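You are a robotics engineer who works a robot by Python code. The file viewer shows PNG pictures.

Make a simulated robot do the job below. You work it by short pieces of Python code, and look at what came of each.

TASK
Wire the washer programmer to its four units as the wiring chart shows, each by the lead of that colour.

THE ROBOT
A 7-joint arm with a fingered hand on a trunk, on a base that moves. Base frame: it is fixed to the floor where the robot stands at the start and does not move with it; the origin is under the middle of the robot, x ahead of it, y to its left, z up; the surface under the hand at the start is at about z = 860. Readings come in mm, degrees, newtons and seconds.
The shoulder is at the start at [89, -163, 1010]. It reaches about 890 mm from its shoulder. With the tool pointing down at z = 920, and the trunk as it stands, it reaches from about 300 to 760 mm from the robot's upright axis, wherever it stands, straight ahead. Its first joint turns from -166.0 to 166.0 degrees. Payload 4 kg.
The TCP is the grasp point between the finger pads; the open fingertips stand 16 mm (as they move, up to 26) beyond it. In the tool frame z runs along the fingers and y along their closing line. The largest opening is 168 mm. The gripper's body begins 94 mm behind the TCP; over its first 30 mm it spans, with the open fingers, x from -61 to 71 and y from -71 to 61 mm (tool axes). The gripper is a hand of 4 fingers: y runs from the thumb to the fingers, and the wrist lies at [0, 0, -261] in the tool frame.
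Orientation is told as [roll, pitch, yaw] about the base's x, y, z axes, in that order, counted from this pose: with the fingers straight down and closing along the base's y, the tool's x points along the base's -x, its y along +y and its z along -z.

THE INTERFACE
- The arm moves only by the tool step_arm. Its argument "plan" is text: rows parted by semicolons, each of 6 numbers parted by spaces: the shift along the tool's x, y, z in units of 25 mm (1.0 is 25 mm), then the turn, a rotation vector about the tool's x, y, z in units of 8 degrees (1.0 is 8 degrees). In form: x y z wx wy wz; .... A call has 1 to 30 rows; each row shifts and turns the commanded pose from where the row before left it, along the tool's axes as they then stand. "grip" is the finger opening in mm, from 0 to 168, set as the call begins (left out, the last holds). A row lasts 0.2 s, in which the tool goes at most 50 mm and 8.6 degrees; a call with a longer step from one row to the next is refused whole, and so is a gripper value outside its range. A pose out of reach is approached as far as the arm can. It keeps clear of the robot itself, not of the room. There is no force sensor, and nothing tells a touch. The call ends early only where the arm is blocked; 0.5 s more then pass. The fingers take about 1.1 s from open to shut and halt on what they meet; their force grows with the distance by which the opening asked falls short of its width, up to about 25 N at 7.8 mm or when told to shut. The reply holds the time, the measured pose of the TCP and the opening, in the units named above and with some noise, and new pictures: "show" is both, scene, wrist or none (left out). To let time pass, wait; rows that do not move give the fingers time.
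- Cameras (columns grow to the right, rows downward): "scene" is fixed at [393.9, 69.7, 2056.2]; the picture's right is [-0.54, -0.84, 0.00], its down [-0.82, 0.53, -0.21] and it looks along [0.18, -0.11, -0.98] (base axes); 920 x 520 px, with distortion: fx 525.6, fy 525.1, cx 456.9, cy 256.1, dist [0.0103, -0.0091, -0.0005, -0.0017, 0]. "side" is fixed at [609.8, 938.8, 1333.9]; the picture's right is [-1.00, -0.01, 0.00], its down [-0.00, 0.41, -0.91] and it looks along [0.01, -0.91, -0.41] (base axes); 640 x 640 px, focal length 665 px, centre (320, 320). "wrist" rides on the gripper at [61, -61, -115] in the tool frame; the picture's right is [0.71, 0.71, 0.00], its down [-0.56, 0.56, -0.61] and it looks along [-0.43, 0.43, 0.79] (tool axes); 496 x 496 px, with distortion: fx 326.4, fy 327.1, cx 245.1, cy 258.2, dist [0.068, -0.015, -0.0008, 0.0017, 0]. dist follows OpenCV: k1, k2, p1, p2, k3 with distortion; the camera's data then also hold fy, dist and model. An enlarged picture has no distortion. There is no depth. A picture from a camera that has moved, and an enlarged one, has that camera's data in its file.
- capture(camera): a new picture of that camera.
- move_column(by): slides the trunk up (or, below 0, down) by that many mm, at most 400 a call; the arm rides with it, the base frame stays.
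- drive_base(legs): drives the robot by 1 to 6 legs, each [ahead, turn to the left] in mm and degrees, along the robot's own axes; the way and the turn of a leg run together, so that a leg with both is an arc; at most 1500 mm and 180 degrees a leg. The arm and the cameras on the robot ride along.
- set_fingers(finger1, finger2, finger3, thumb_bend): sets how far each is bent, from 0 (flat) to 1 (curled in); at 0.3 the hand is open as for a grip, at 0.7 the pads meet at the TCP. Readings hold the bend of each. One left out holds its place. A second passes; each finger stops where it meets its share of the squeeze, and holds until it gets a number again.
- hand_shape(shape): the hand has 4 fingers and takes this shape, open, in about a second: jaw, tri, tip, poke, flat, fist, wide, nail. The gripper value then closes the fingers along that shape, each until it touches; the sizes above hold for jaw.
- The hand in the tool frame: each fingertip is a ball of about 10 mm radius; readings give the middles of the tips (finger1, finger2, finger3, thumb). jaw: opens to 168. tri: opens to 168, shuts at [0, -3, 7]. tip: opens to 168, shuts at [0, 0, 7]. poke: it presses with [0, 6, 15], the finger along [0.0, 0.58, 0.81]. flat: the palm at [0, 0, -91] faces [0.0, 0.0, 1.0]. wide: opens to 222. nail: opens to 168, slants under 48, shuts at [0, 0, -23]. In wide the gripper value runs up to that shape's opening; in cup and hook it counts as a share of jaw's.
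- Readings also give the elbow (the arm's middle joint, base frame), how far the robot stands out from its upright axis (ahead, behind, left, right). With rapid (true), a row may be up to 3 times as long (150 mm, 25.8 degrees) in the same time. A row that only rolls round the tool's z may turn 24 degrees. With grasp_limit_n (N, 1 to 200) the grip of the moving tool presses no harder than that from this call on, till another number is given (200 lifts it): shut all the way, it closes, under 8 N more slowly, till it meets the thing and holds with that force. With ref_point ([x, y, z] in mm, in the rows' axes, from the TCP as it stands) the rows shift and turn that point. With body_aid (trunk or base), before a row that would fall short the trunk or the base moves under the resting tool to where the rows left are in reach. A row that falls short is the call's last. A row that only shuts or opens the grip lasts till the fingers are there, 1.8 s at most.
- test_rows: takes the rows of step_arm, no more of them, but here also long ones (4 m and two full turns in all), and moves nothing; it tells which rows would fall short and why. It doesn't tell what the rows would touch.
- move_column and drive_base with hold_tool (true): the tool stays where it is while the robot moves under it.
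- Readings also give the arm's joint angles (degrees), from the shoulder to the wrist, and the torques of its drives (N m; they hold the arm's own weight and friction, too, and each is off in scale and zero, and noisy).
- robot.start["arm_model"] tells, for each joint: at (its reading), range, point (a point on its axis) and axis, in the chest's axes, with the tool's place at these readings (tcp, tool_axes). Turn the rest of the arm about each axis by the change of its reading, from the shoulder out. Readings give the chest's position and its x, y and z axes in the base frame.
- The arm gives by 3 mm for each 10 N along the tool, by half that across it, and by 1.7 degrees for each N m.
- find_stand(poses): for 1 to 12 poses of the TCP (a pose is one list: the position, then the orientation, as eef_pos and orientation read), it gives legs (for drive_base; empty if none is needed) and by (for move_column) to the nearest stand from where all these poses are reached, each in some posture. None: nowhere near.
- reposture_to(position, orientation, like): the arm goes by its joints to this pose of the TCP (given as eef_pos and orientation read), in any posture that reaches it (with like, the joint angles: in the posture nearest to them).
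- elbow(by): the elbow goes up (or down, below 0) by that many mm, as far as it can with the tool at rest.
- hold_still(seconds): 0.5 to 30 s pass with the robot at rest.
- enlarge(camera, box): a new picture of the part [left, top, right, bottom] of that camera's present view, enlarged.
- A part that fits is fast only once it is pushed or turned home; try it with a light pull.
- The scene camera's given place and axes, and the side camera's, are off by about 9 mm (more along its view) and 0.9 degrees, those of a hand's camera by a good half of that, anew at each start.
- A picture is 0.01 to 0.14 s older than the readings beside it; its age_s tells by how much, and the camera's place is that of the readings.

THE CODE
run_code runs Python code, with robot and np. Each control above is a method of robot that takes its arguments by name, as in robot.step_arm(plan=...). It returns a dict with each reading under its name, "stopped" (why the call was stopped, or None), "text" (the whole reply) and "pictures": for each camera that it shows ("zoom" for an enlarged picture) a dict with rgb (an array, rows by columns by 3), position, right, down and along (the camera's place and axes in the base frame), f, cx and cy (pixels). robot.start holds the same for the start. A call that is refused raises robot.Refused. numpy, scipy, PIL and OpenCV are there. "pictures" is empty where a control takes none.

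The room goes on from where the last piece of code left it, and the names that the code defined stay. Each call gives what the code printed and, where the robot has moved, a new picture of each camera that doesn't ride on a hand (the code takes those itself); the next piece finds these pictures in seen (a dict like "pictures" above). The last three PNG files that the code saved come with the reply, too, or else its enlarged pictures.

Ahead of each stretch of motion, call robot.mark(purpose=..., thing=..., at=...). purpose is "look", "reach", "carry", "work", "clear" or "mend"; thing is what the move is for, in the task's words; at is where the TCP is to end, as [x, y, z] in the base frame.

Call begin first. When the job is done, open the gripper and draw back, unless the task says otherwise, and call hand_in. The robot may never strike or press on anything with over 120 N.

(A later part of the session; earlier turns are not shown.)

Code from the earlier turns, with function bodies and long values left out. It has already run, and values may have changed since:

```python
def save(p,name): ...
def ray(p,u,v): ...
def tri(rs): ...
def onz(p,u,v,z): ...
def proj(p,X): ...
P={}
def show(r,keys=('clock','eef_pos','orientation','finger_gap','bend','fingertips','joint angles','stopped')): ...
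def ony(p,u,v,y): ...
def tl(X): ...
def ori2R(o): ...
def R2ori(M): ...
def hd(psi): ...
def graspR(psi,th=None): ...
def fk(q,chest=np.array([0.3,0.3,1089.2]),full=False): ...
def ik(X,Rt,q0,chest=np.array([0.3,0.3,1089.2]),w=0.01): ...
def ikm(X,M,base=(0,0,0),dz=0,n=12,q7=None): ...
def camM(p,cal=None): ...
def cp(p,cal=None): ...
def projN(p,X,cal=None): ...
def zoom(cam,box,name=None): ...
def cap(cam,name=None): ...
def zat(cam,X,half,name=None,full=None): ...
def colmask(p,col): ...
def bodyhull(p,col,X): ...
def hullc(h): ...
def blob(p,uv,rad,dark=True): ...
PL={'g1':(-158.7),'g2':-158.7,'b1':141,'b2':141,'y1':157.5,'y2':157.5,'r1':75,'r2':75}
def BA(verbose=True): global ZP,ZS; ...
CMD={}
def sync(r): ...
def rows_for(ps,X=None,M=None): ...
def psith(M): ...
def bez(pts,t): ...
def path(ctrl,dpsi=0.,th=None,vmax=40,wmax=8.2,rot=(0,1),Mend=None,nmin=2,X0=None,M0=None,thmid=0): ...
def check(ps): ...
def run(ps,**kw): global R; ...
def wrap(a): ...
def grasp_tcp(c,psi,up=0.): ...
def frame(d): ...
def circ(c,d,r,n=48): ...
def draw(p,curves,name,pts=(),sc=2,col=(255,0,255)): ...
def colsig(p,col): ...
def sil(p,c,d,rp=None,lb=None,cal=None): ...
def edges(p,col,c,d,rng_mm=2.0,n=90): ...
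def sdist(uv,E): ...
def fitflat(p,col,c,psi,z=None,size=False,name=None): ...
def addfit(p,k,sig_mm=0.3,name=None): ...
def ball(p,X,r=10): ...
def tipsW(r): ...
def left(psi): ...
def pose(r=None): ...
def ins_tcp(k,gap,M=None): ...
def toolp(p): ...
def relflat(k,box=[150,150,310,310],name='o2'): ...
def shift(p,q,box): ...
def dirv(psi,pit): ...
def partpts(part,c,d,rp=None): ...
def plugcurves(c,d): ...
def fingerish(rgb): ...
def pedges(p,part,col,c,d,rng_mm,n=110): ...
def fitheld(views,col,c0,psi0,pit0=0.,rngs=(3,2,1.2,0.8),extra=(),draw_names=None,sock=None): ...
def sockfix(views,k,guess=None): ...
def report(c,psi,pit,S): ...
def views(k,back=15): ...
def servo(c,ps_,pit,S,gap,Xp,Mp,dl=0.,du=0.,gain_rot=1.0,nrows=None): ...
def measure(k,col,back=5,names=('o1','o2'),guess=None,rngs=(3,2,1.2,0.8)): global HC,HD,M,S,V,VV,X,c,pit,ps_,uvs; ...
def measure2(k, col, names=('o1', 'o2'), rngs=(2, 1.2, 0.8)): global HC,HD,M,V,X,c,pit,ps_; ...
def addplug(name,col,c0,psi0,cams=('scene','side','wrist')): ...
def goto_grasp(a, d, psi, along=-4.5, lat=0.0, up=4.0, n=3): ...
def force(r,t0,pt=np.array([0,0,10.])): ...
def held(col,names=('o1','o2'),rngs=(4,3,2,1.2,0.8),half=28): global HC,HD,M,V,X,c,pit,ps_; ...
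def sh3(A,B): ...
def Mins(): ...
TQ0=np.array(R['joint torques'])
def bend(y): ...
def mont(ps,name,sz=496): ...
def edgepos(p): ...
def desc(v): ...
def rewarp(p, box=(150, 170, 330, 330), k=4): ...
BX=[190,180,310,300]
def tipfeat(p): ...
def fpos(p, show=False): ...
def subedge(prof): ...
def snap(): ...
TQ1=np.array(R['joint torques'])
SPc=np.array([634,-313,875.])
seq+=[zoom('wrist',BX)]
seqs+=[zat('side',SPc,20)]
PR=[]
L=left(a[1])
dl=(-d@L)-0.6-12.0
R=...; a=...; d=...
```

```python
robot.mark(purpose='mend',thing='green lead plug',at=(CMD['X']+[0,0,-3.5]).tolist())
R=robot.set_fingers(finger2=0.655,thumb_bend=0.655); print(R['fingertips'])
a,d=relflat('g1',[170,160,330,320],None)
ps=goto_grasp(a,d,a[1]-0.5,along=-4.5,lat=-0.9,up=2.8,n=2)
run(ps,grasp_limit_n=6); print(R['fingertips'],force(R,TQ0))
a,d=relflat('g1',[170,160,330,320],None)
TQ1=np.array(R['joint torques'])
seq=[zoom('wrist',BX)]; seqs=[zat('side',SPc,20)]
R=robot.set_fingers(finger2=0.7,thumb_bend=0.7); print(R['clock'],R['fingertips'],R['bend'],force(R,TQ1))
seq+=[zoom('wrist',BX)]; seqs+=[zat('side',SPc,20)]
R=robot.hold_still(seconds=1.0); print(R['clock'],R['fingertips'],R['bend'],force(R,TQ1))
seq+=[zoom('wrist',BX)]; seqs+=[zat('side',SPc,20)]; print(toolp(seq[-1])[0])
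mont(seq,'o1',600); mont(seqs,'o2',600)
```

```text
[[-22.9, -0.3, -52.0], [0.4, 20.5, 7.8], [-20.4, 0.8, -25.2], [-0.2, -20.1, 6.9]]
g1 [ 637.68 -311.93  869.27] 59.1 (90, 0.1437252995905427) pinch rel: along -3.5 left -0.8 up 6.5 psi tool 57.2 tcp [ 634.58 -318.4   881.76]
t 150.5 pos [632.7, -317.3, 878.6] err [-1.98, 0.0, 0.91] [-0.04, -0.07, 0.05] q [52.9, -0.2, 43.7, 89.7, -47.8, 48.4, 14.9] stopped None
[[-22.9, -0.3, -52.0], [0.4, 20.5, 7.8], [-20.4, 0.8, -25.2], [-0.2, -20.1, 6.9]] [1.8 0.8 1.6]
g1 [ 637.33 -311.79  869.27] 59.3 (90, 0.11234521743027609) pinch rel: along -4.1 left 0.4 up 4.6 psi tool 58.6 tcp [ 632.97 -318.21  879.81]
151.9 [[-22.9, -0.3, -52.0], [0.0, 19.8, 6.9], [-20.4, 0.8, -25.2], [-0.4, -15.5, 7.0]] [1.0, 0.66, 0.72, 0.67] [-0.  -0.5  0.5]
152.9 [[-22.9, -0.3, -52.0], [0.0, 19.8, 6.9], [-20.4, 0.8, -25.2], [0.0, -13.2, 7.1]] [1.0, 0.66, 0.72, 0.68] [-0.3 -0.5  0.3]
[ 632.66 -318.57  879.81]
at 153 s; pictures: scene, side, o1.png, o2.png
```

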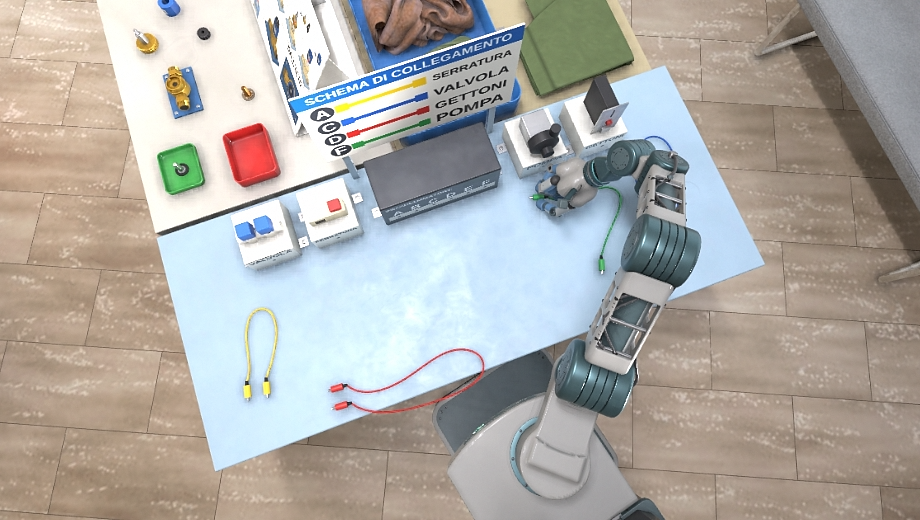

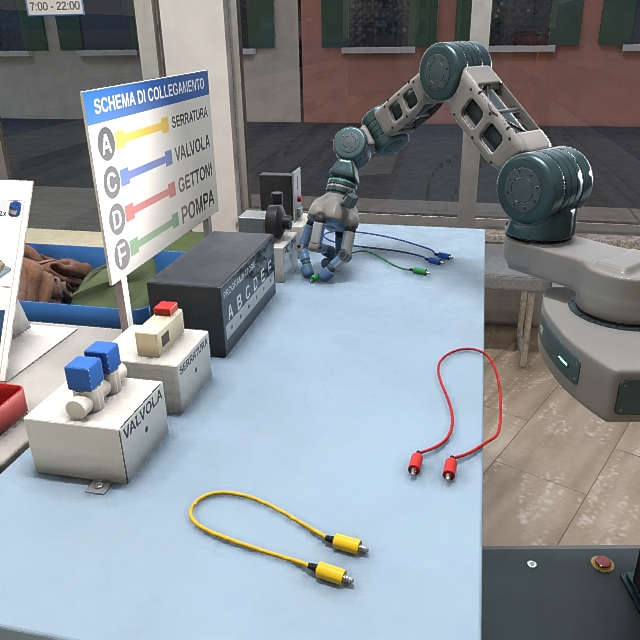

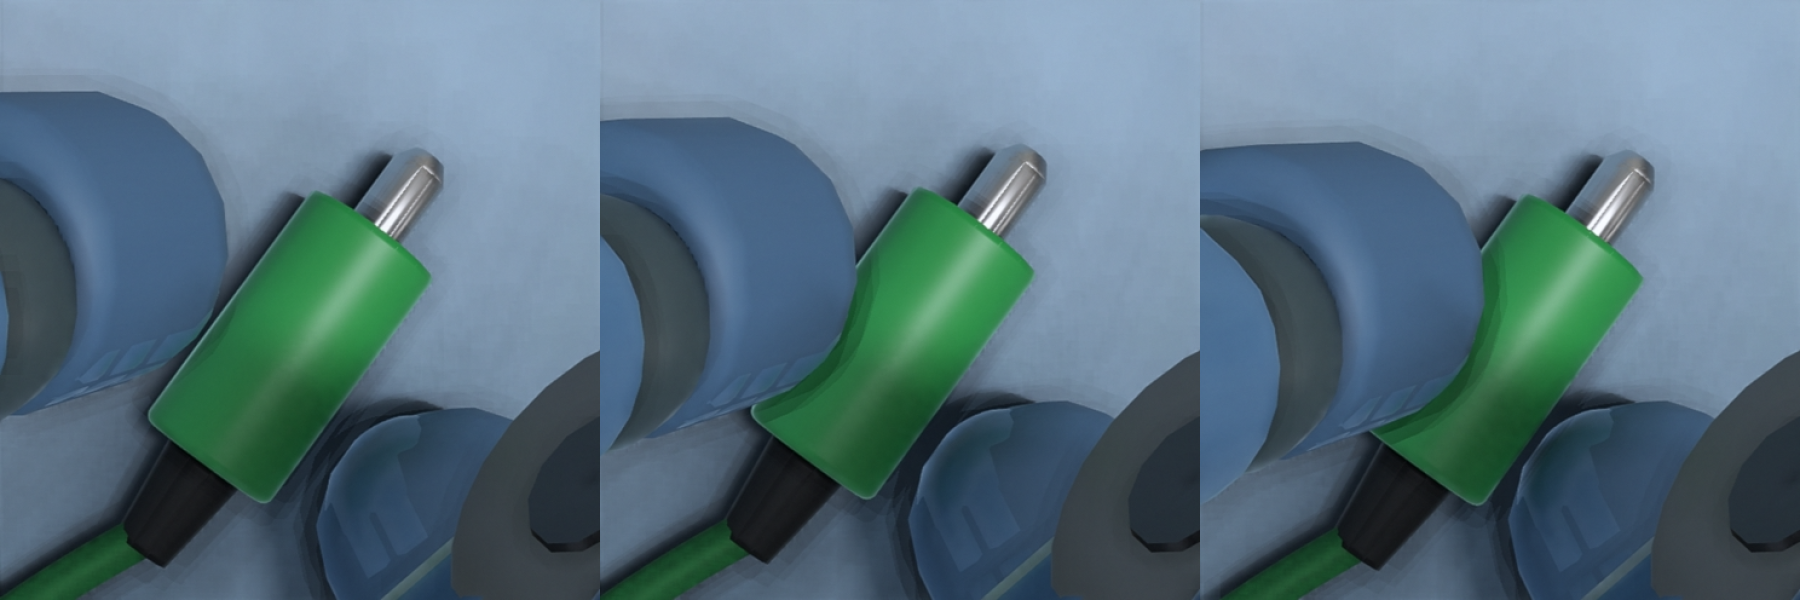

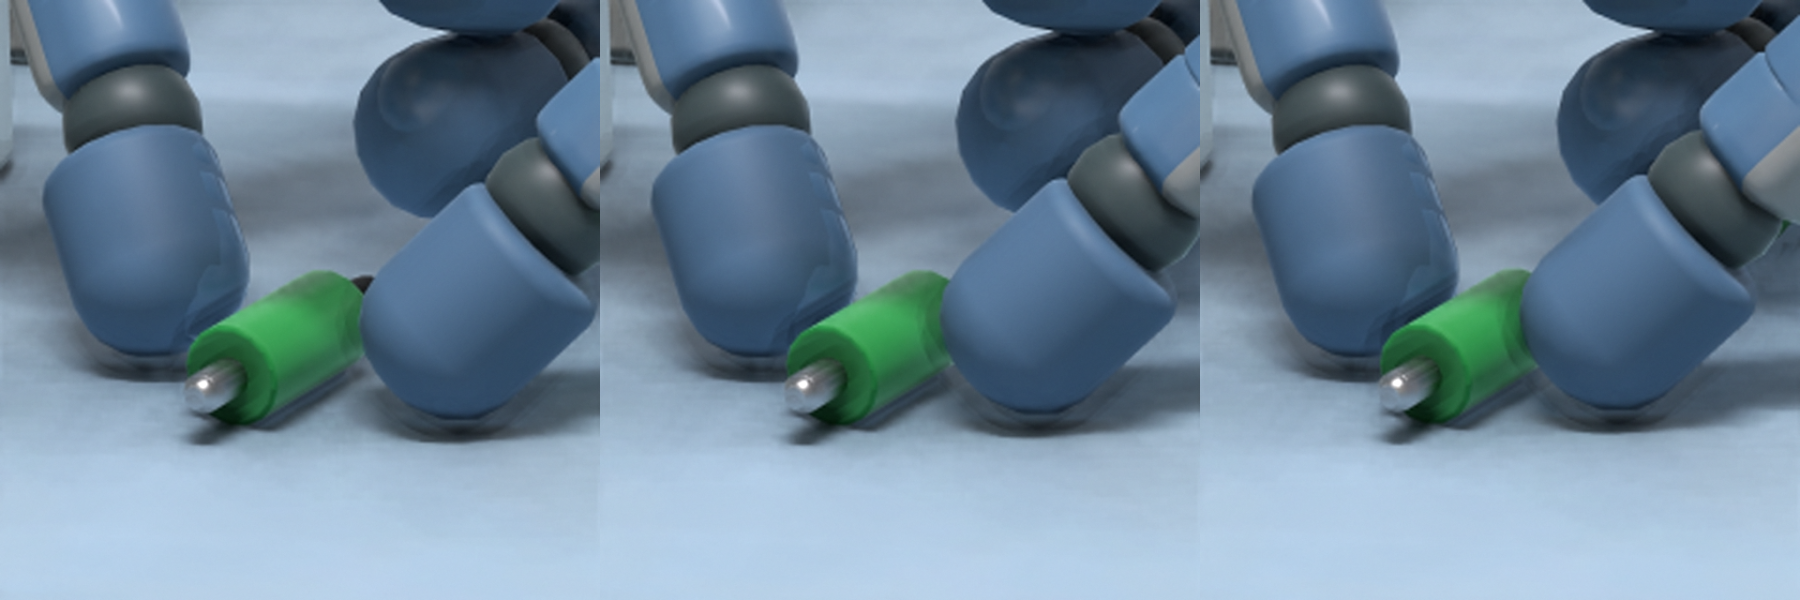

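```python
run([(CMD['X']+[0,0,1.4],CMD['M'])]); print(R['fingertips'],force(R,TQ0))
seq=[];seqs=[]
R=robot.set_fingers(finger2=0.7,thumb_bend=0.7); print(R['clock'],R['fingertips'],R['bend'],force(R,TQ0))
seq+=[zoom('wrist',BX)]; seqs+=[zat('side',SPc,20)]
for i in range(2):
    R=robot.hold_still(seconds=1.0); print(R['clock'],R['fingertips'],R['bend'],force(R,TQ0))
    seq+=[zoom('wrist',BX)]; seqs+=[zat('side',SPc,20)]; print(toolp(seq[-1])[0])
mont(seq,'o1',600); mont(seqs,'o2',600)
```

```text
t 153.6 pos [633.2, -318.0, 879.9] err [-1.48, -0.7, 0.81] [-0.13, 0.18, 0.05] q [52.9, -0.1, 43.7, 89.4, -48.0, 48.7, 15.3] stopped None
[[-22.9, -0.3, -52.0], [0.2, 18.2, 7.0], [-20.4, 0.8, -25.2], [0.0, -13.2, 7.1]] [ 1.2 -0.1 -1.5]
155.0 [[-22.9, -0.3, -52.0], [-0.1, 18.1, 7.9], [-20.4, 0.8, -25.2], [-0.3, -10.1, 6.6]] [1.0, 0.65, 0.72, 0.7] [ 0.4 -0.   1.9]
156.1 [[-22.9, -0.3, -52.0], [0.0, 17.9, 8.9], [-20.4, 0.8, -25.2], [-0.2, -9.2, 7.1]] [1.0, 0.65, 0.72, 0.7] [0.4 0.1 2.2]
[ 633.3  -317.64  880.97]
157.1 [[-22.9, -0.3, -52.0], [0.0, 17.9, 8.9], [-20.4, 0.8, -25.2], [0.1, -9.2, 7.2]] [1.0, 0.66, 0.72, 0.7] [ 1.2 -0.1  1.5]
[ 633.31 -317.74  881.07]
at 157 s; pictures: scene, side, o1.png, o2.png
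```

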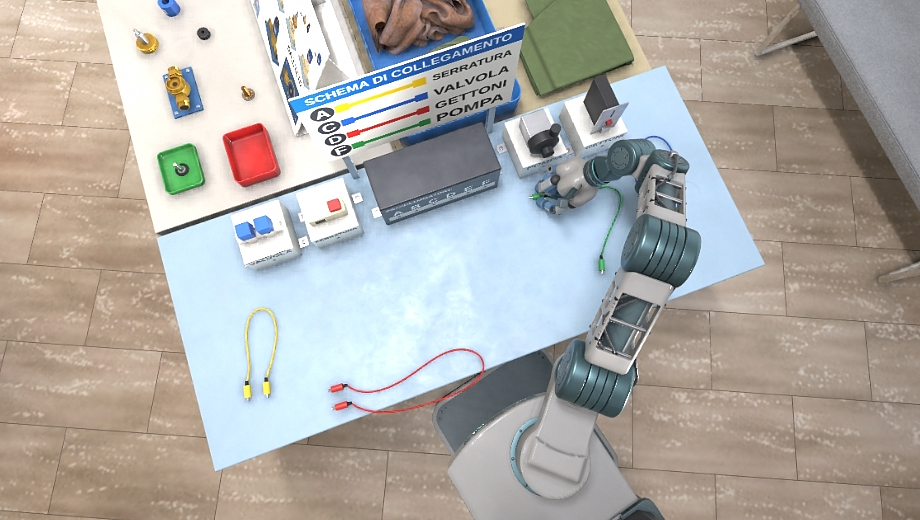

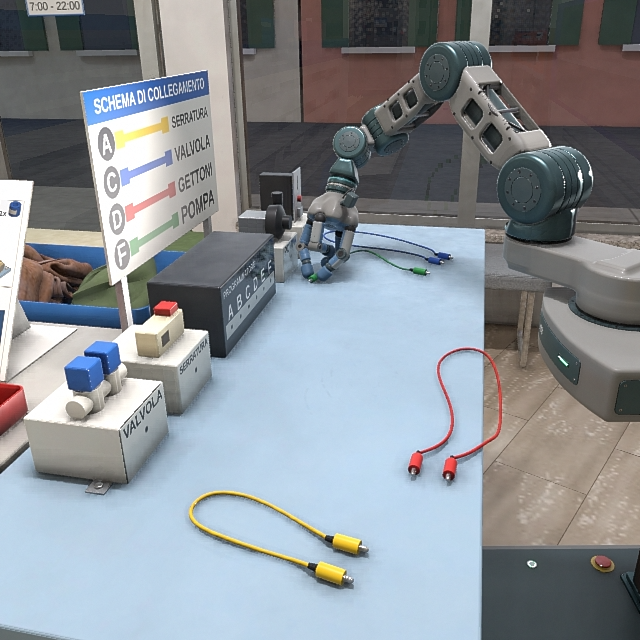

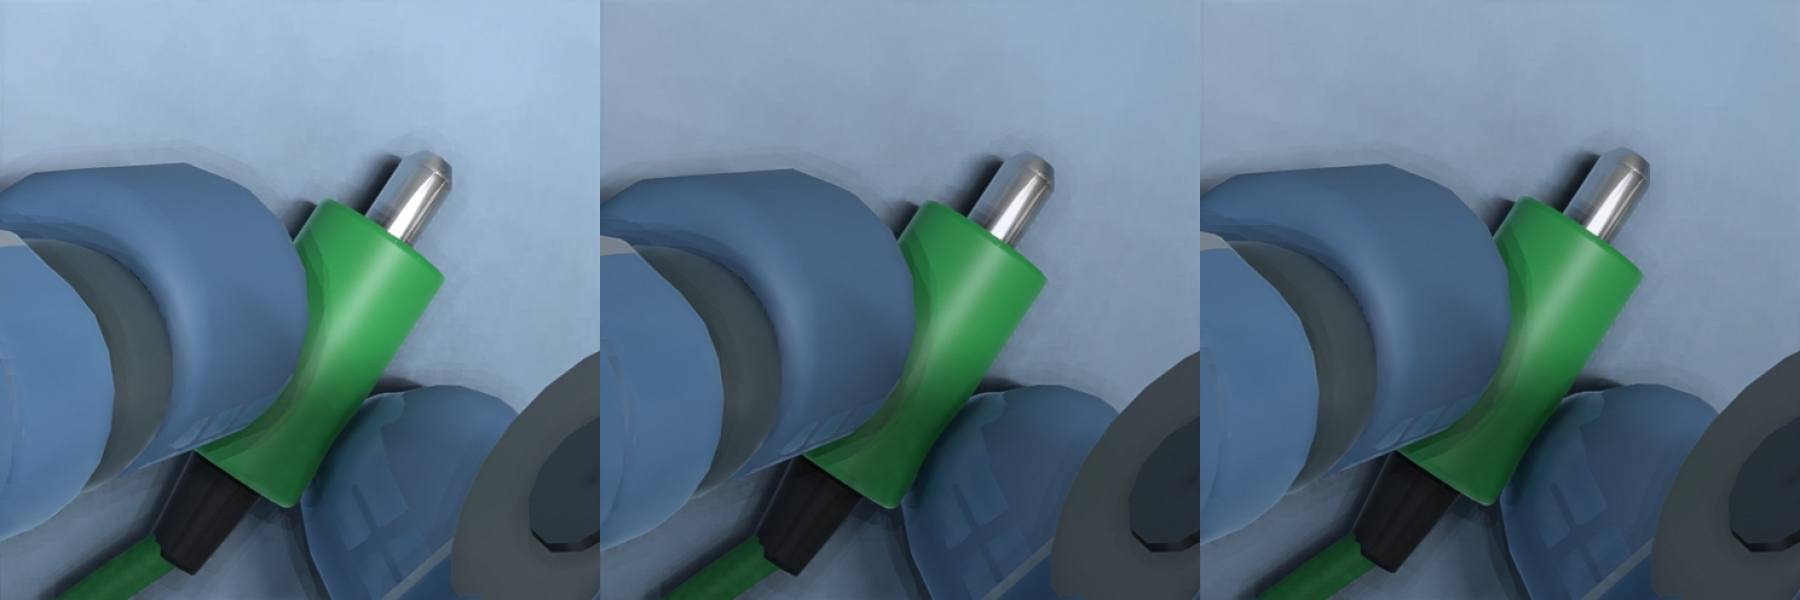

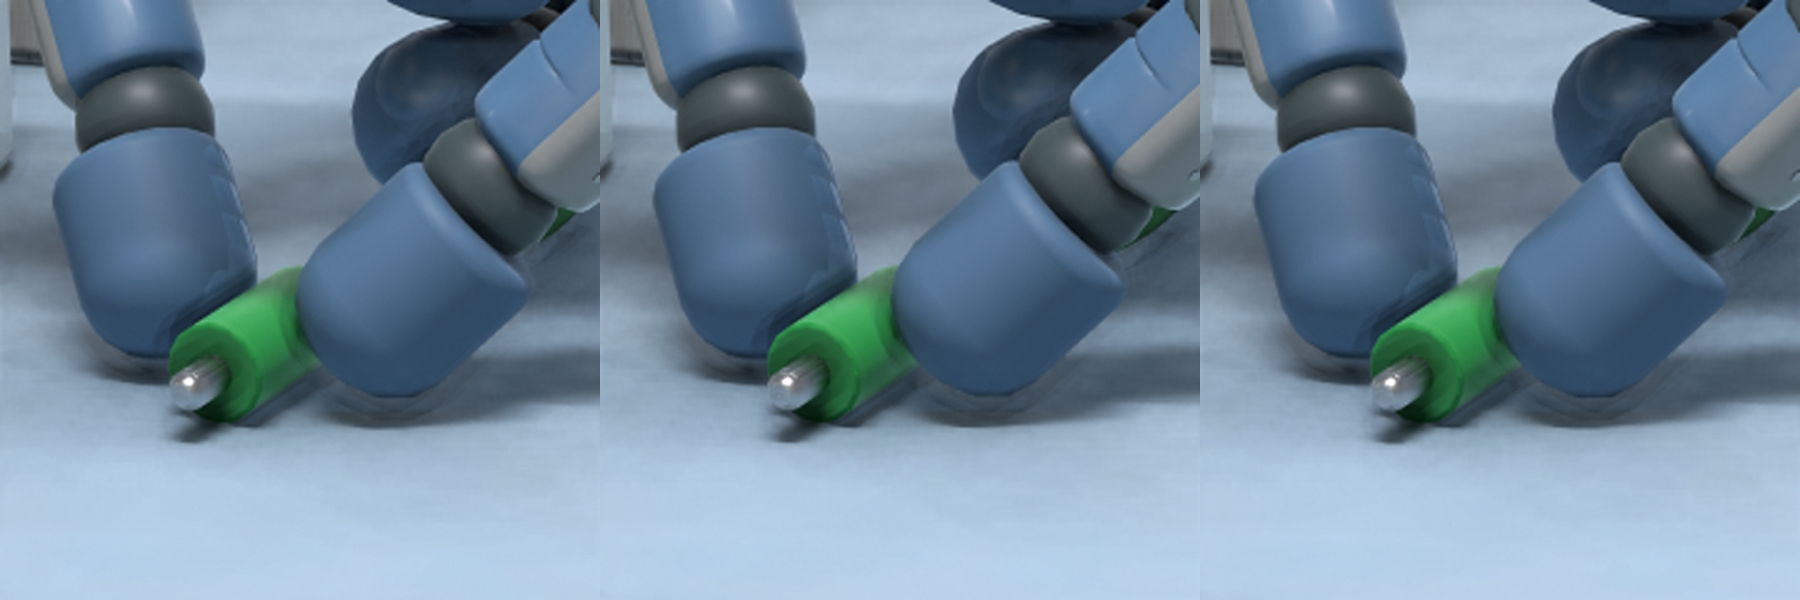

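```python
seq=seq[-1:]; seqs=seqs[-1:]
robot.mark(purpose='carry',thing='green lead plug',at=(CMD['X']+[0,0,8]).tolist())
run([(CMD['X']+[0,0,8.],CMD['M'])]); print(R['fingertips'])
seq+=[zoom('wrist',BX)]; seqs+=[zat('side',SPc,20)]
for i in range(1):
    R=robot.hold_still(seconds=0.5); print(R['clock'],R['fingertips'],R['bend'])
    seq.append(zoom('wrist',BX)); seqs.append(zat('side',SPc,20)); print(toolp(seq[-1])[0])
mont(seq,'o1',600); mont(seqs,'o2',600)
```

```text
t 157.8 pos [633.6, -316.4, 887.0] err [-1.08, 0.9, -0.09] [-0.17, 0.1, -0.2] q [52.8, 0.0, 42.7, 89.4, -48.9, 49.4, 16.4] stopped None
[[-22.9, -0.3, -52.0], [0.1, 16.8, 8.5], [-20.4, 0.8, -25.2], [-0.1, -10.2, 5.9]]
158.3 [[-22.9, -0.3, -52.0], [0.1, 16.8, 8.5], [-20.4, 0.8, -25.2], [0.5, -9.1, 7.1]] [1.0, 0.66, 0.72, 0.7]
[ 634.51 -317.91  887.54]
at 158 s; pictures: scene, side, o1.png, o2.png
```

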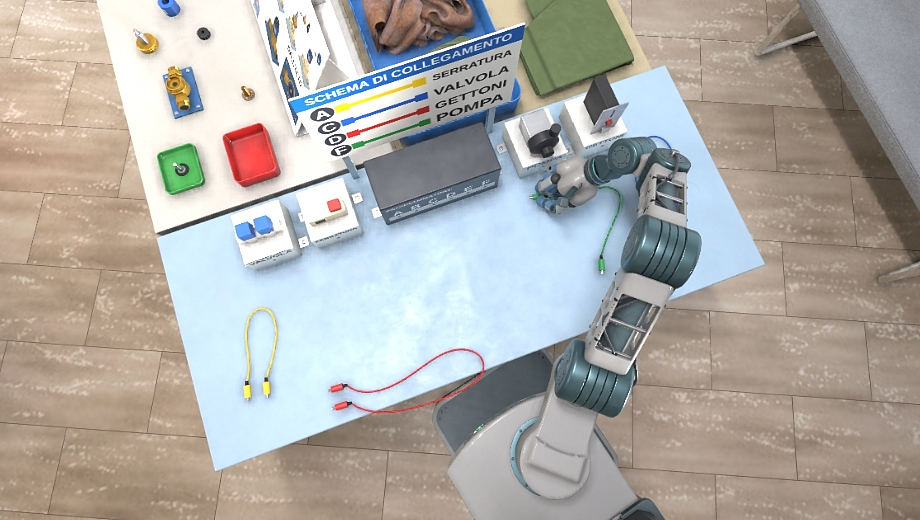

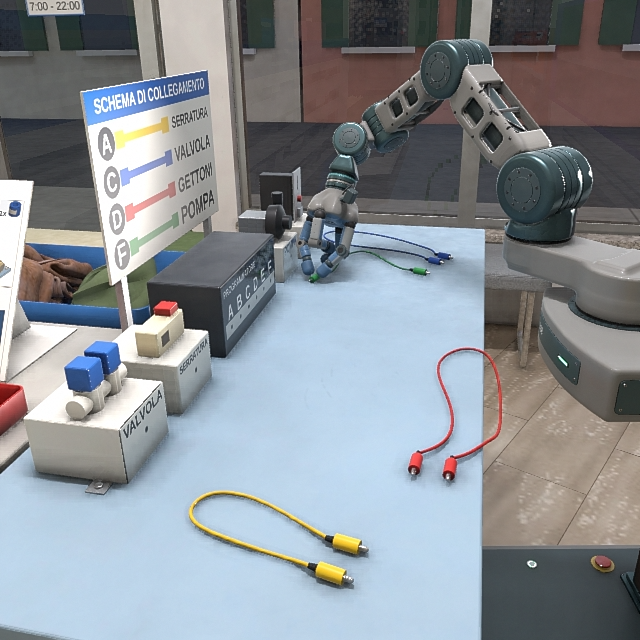

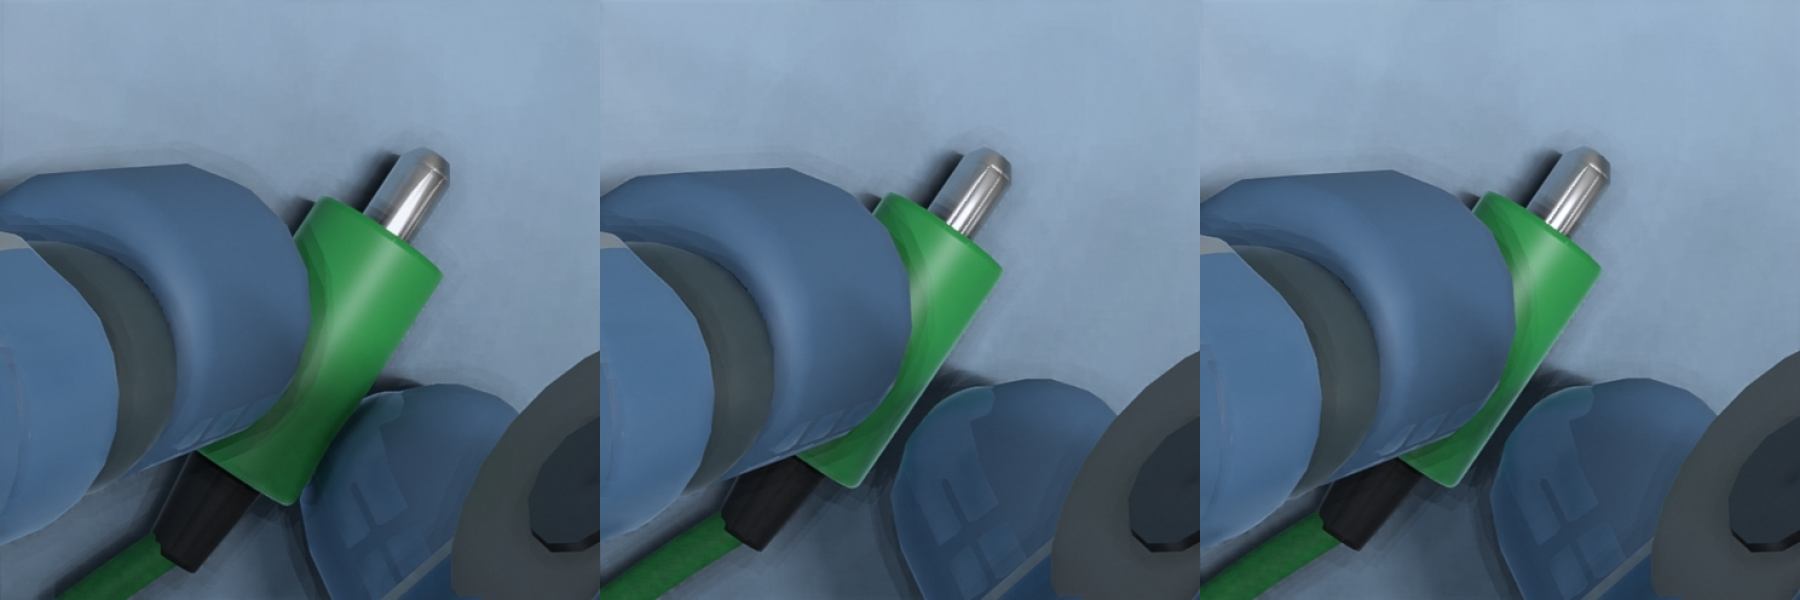

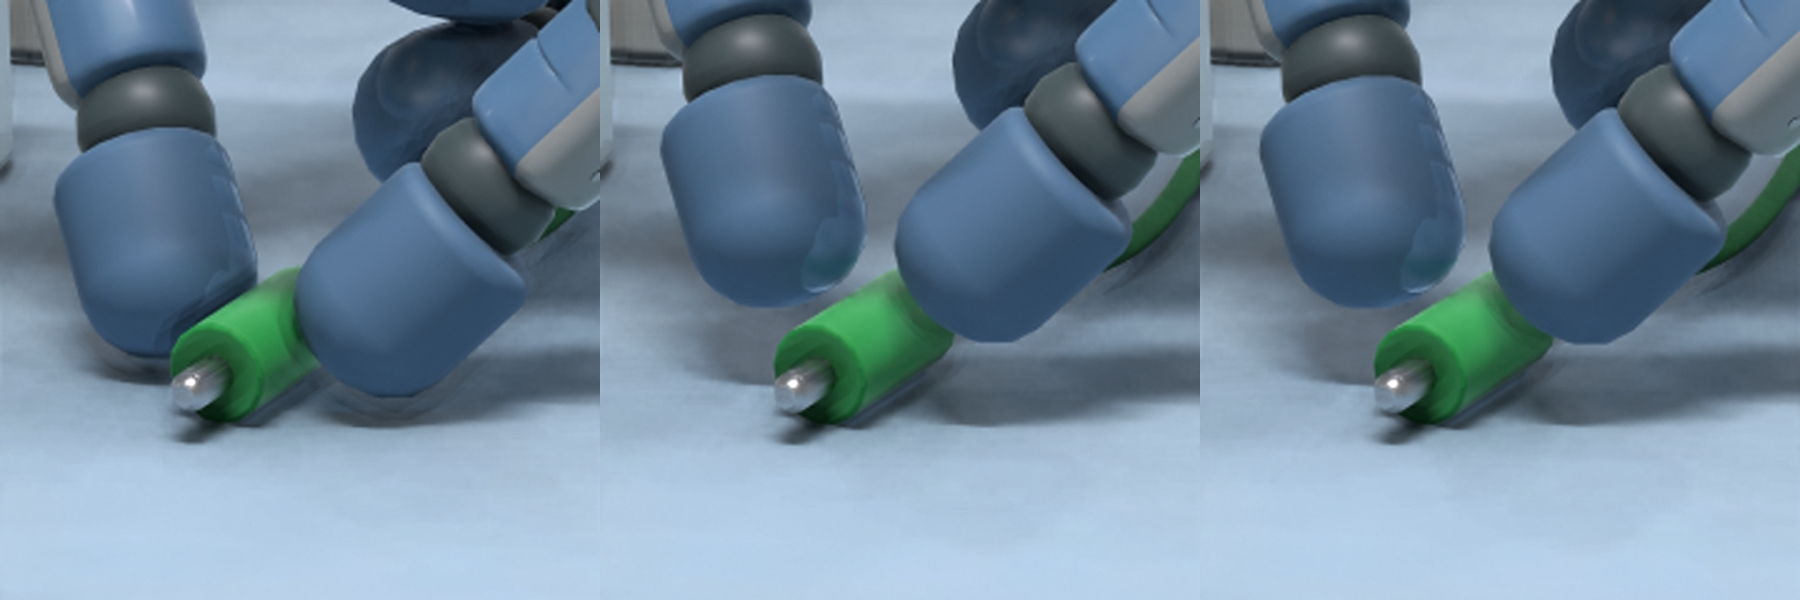

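```python
robot.mark(purpose='mend',thing='green lead plug',at=(CMD['X']+[0,0,-10]).tolist())
a,d=relflat('g1',[170,160,330,320],None); P['g1']=a[0]; PL['g1']=a[1]
lat=-(d@left(a[1])+0.9); al=-4.8-d@hd(a[1])
run([(CMD['X']+left(a[1])*lat+hd(a[1])*al+[0,0,1.5],CMD['M'])],grasp_limit_n=200)
R=robot.set_fingers(finger2=0.692,thumb_bend=0.6915); print(R['fingertips'])
a,d=relflat('g1',[170,160,330,320],None)
seq=[zoom('wrist',BX)]; seqs=[zat('side',SPc,20)]
z0=CMD['X'][2]-(d[2]-7.5)
run([(np.r_[CMD['X'][:2],z0+1],CMD['M']),(np.r_[CMD['X'][:2],z0-4],CMD['M'])]); print(R['fingertips'],force(R,TQ0))
seq+=[zoom('wrist',BX)]; seqs+=[zat('side',SPc,20)]; print(toolp(seq[-1])[0])
run([(np.r_[CMD['X'][:2],z0-7.5],CMD['M'])]); print(R['fingertips'],force(R,TQ0))
seq+=[zoom('wrist',BX)]; seqs+=[zat('side',SPc,20)]; print(toolp(seq[-1])[0])
mont(seq,'o1',600); mont(seqs,'o2',600)
```

```text
g1 [ 639.77 -312.15  869.27] 60.8 (53, 0.03487211902917331) pinch rel: along -3.9 left 1.6 up 12.3 psi tool 58.5 tcp [ 634.51 -317.91  887.54]
t 158.9 pos [634.6, -318.0, 889.1] err [-1.86, 1.32, 0.51] [-0.17, 0.1, -0.1] q [52.7, 0.2, 43.2, 88.3, -49.6, 49.9, 17.1] stopped None
[[-22.9, -0.3, -52.0], [0.2, 12.8, 7.0], [-20.4, 0.8, -25.2], [-0.5, -10.9, 7.5]]
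g1 [ 640.41 -312.49  869.27] 61.1 (49, 0.045771292951531144) pinch rel: along -5.1 left -0.2 up 14.7 psi tool 58.6 tcp [ 636.21 -320.16  889.92]
t 160.8 pos [634.6, -318.8, 879.9] err [-1.87, 0.52, 2.5] [-0.17, -0.09, 0.19] q [52.7, 0.2, 44.3, 88.2, -48.7, 49.1, 15.7] stopped None
[[-22.9, -0.3, -52.0], [0.6, 11.7, 5.5], [-20.4, 0.8, -25.2], [-0.4, -13.0, 6.8]] [0.1 1.3 9.7]
[ 636.82 -319.63  880.62]
t 161.5 pos [634.8, -319.2, 879.4] err [-1.67, 0.12, 5.5] [-0.18, -0.29, 0.19] q [52.7, 0.2, 44.6, 88.2, -48.5, 48.7, 15.4] stopped None
[[-22.9, -0.3, -52.0], [0.3, 13.6, 6.9], [-20.4, 0.8, -25.2], [-0.1, -13.5, 5.8]] [ 2.3  1.6 12.1]
[ 636.54 -321.25  879.23]
at 162 s; pictures: scene, side, o1.png, o2.png
```

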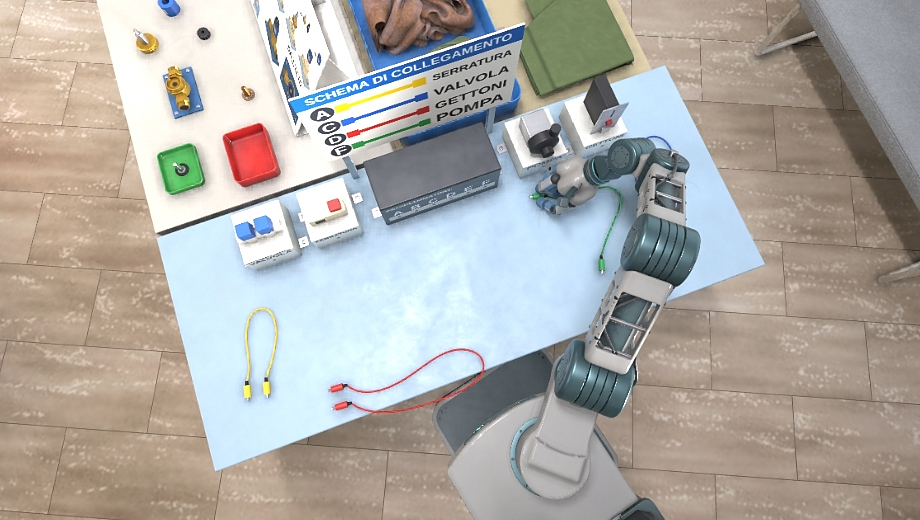

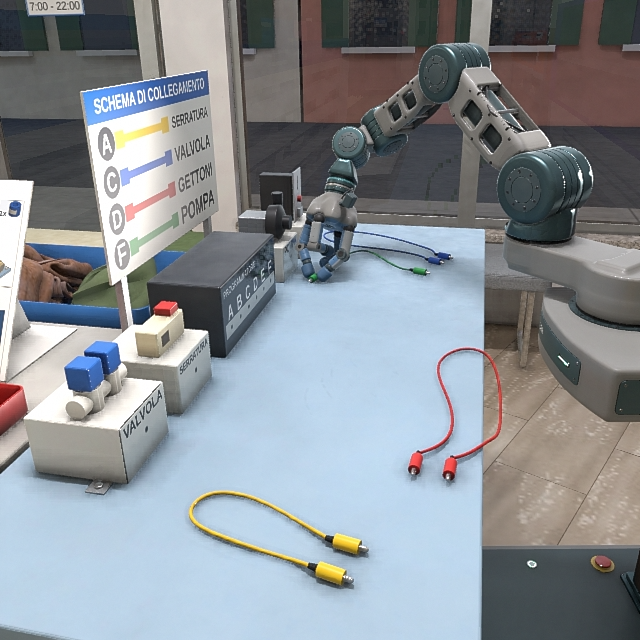

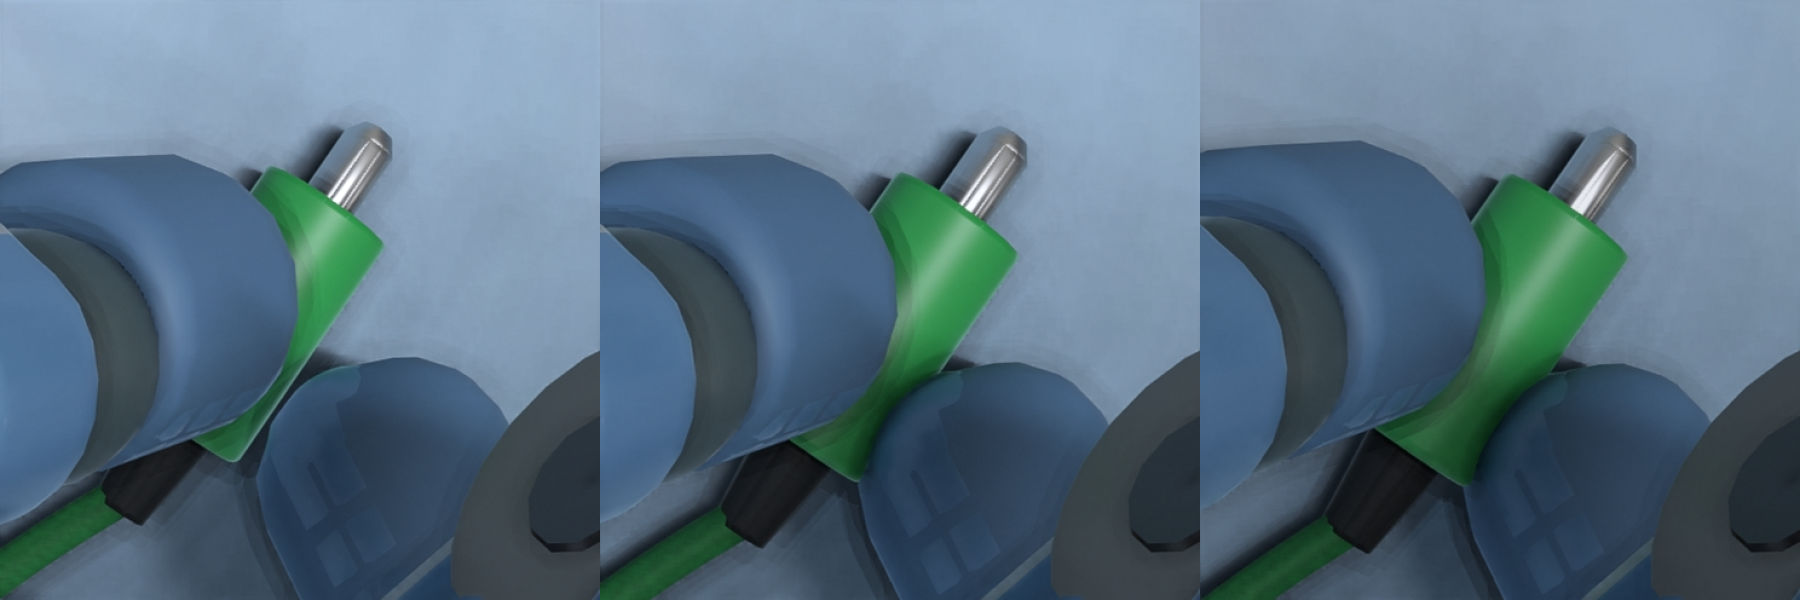

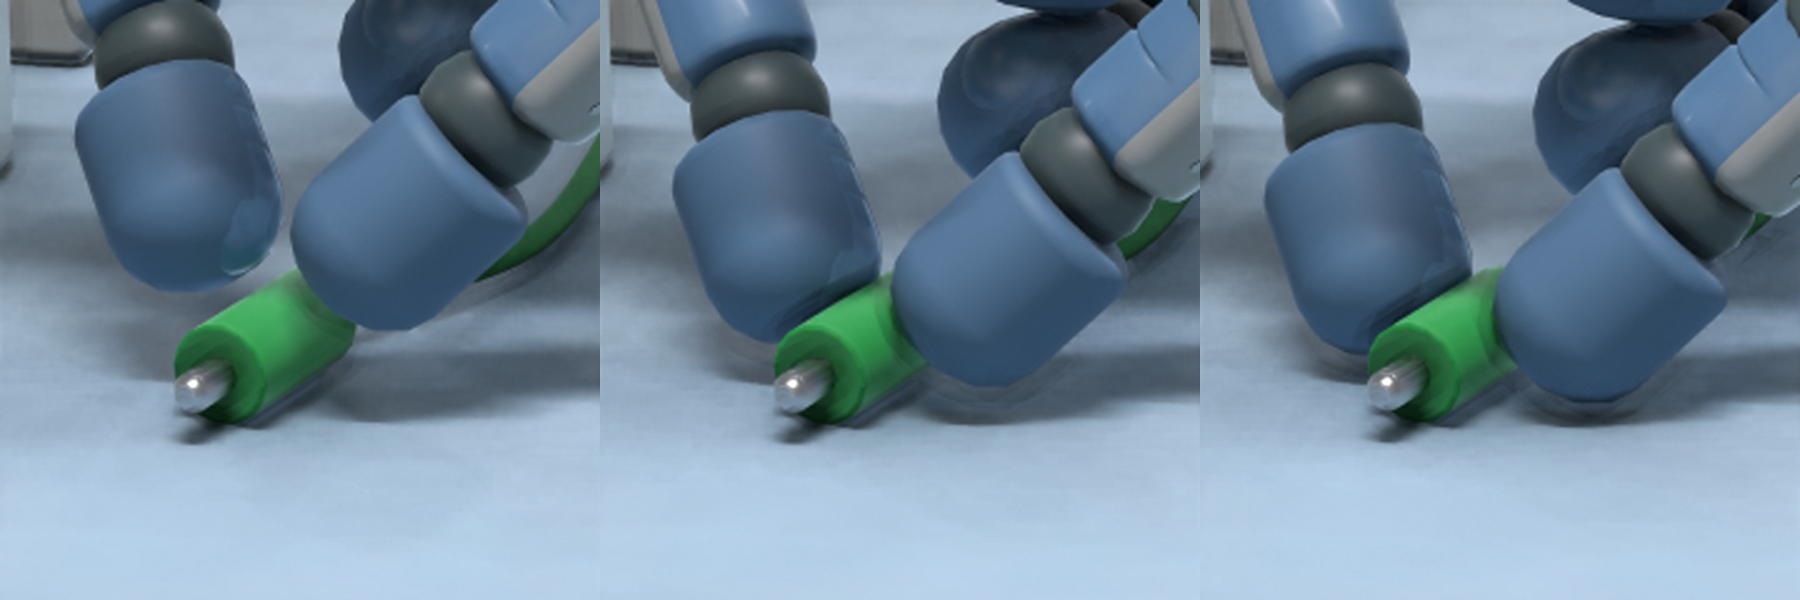

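```python
seq=seq[-1:]; seqs=seqs[-1:]
robot.mark(purpose='carry',thing='green lead plug',at=(CMD['X']+[0,0,13]).tolist())
run([(CMD['X']+[0,0,13.],CMD['M'])]); print(R['fingertips'])
seq+=[zoom('wrist',BX)]; seqs+=[zat('side',SPc,20)]
for i in range(1):
    R=robot.hold_still(seconds=0.5); print(R['clock'],R['fingertips'],R['bend'])
    seq.append(zoom('wrist',BX)); seqs.append(zat('side',SPc,20)); print(toolp(seq[-1])[0])
mont(seq,'o1',600); mont(seqs,'o2',600)
```

```text
t 162.3 pos [635.7, -319.0, 886.6] err [-0.77, 0.32, -0.3] [-0.17, 0.1, -0.0] q [52.5, 0.4, 43.4, 88.3, -49.3, 49.7, 16.8] stopped None
[[-22.9, -0.3, -52.0], [-0.3, 10.7, 6.4], [-20.4, 0.8, -25.2], [-0.9, -12.1, 7.0]]
163.0 [[-22.9, -0.3, -52.0], [0.1, 11.1, 7.2], [-20.4, 0.8, -25.2], [0.0, -11.9, 6.8]] [1.0, 0.69, 0.72, 0.69]
[ 636.62 -318.8   887.95]
at 163 s; pictures: scene, side, o1.png, o2.png
```

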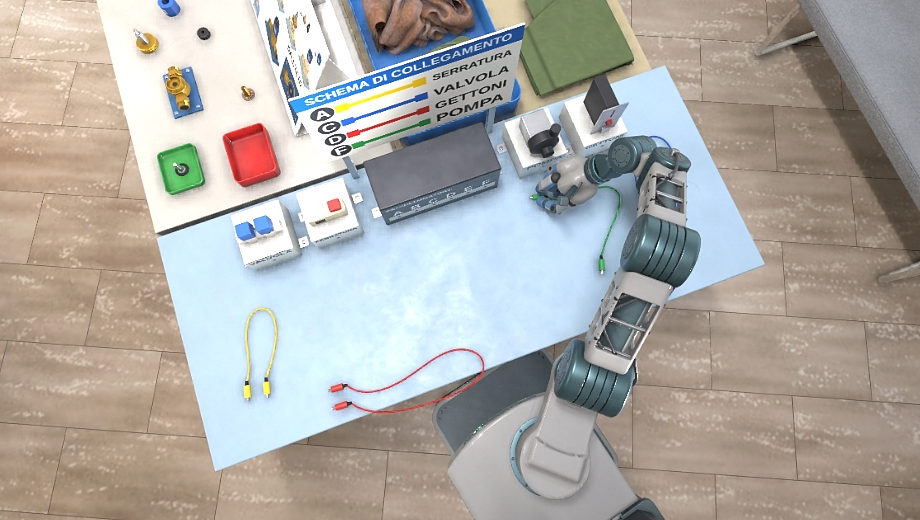

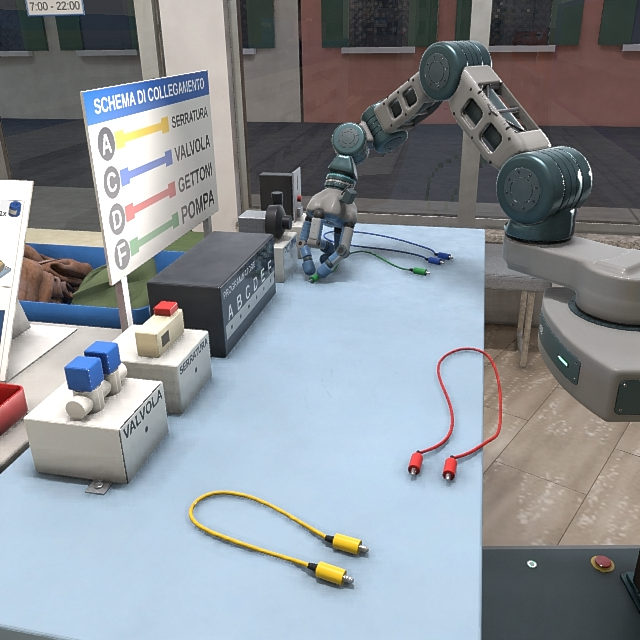

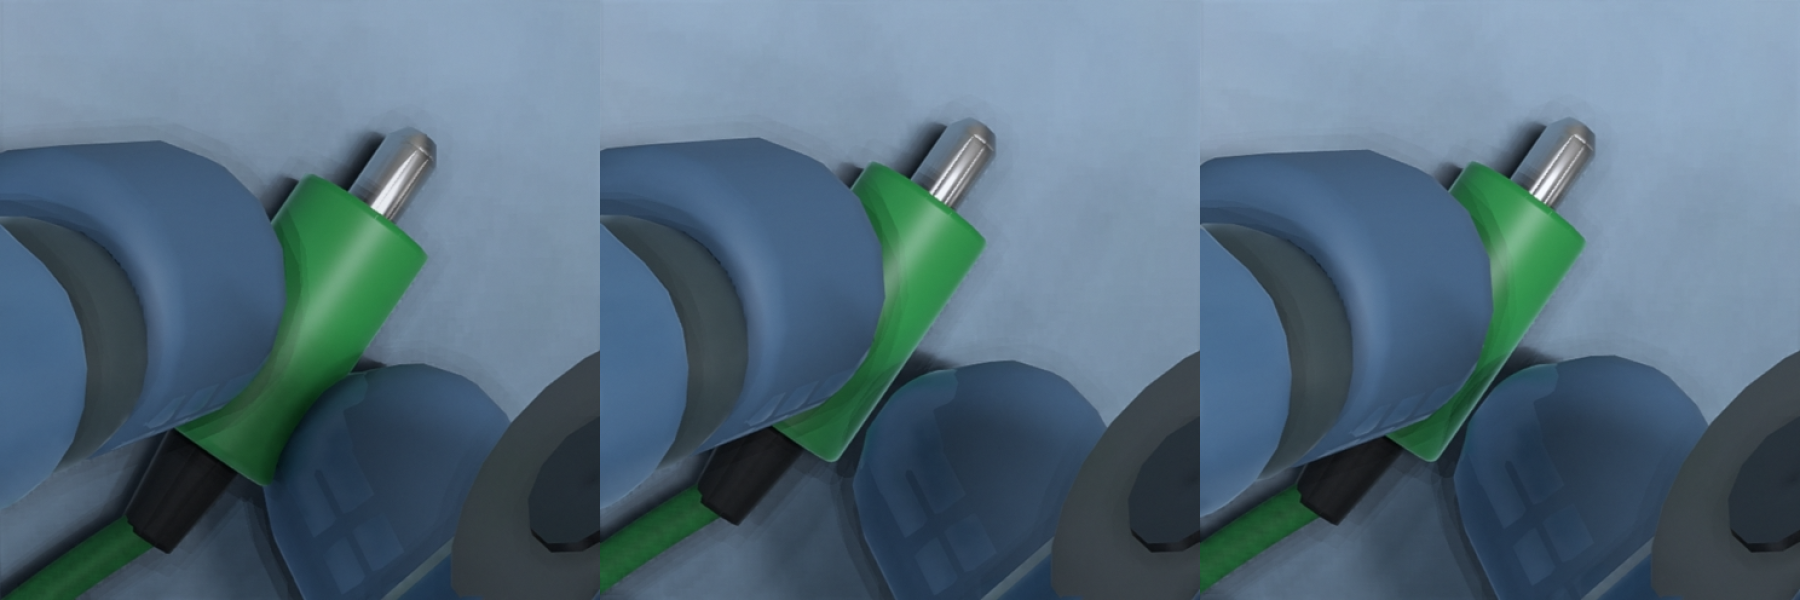

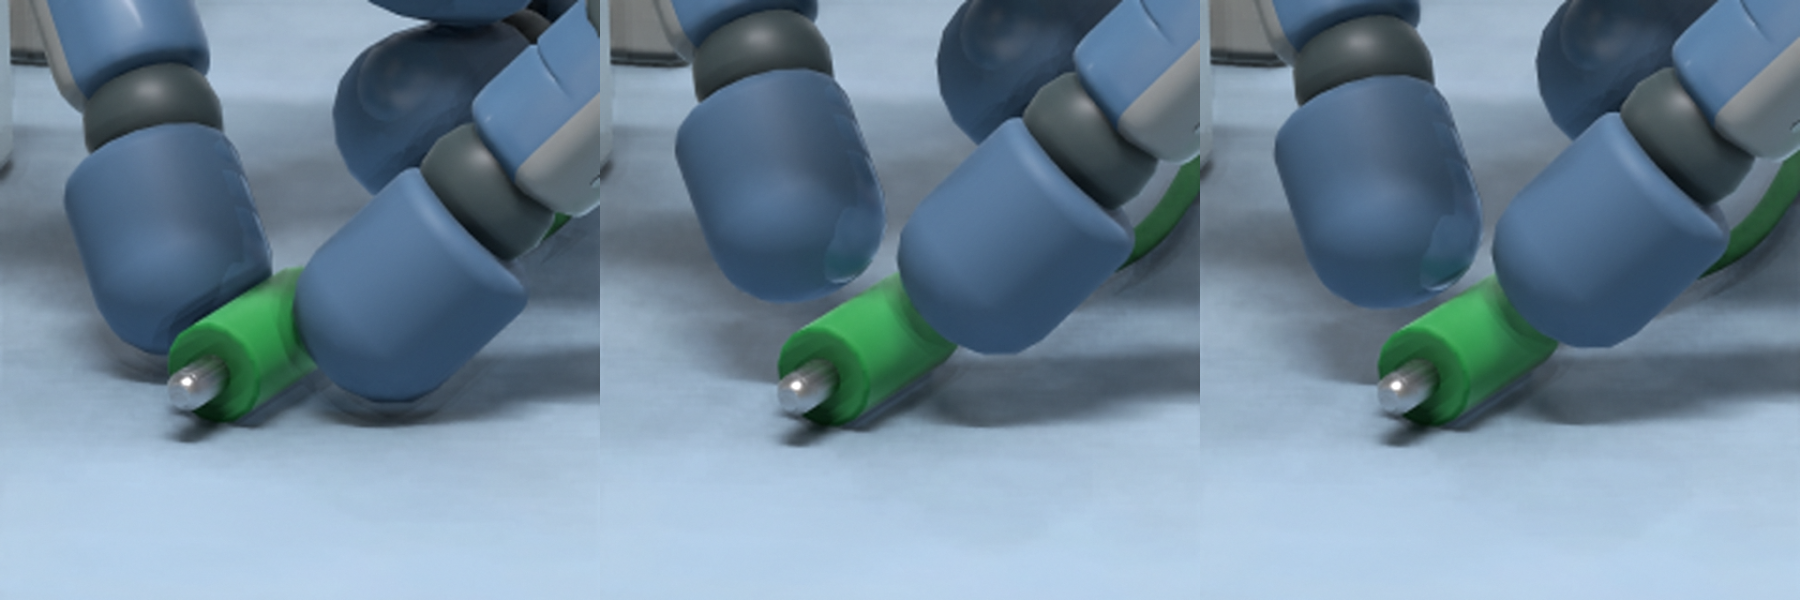

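```python
robot.mark(purpose='mend',thing='green lead plug',at=(CMD['X']+[0,0,-10]).tolist())
TQu=np.array(R['joint torques'])
seq=[];seqs=[]
def st(tag):
    w=zoom('wrist',BX); s=zat('side',SPc,20); seq.append(w); seqs.append(s)
    print(tag,R['clock'],'cmdz %.1f'%CMD['X'][2],'toolz %.2f'%toolp(w)[0][2],R['fingertips'][1],R['fingertips'][3],force(R,TQu))
run([(CMD['X']+[0,0,-7.],CMD['M']),(CMD['X']+[0,0,-12.],CMD['M'])]); st('down')
R=robot.hold_still(seconds=1.5); st('wait')
for i in range(2):
    run([(CMD['X']+[0,0,3.],CMD['M'])]); st('up3')
    R=robot.hold_still(seconds=1.0); st('wait')
mont(seq,'o1',330); mont(seqs,'o2',330)
```

```text
t 163.8 pos [633.0, -319.4, 880.3] err [-3.47, -0.08, 5.4] [-0.13, -0.02, 0.35] q [52.5, 0.4, 44.6, 88.1, -48.8, 49.1, 15.6] stopped None
down 163.8 cmdz 874.9 toolz 880.61 [0.1, 13.2, 7.0] [0.0, -10.8, 6.9] [-4.1  3.  17. ]
wait 165.3 cmdz 874.9 toolz 880.55 [0.2, 12.5, 6.2] [0.0, -10.8, 6.9] [-4.6  2.7 17.6]
t 166.0 pos [635.1, -318.9, 881.0] err [-1.37, 0.42, 3.1] [-0.04, 0.12, 0.15] q [52.4, 0.5, 44.5, 87.9, -49.0, 49.4, 16.1] stopped None
up3 166.0 cmdz 877.9 toolz 881.43 [0.1, 12.0, 6.5] [-0.4, -11.6, 7.2] [-2.7  1.5  8.4]
wait 167.0 cmdz 877.9 toolz 881.32 [-0.3, 13.8, 7.6] [0.0, -10.9, 6.3] [-3.8  1.   8.1]
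t 167.8 pos [634.9, -318.2, 882.0] err [-1.57, 1.12, 1.1] [-0.09, 0.05, -0.0] q [52.5, 0.5, 44.1, 88.3, -48.8, 49.2, 16.0] stopped None
up3 167.8 cmdz 880.9 toolz 881.12 [0.5, 10.6, 7.6] [0.8, -13.8, 7.4] [ 1.3 -0.5  1.6]
wait 168.8 cmdz 880.9 toolz 882.41 [-0.4, 14.4, 6.5] [0.3, -10.3, 7.6] [-1.5  0.8  2.9]
at 169 s; pictures: scene, side, o1.png, o2.png
```

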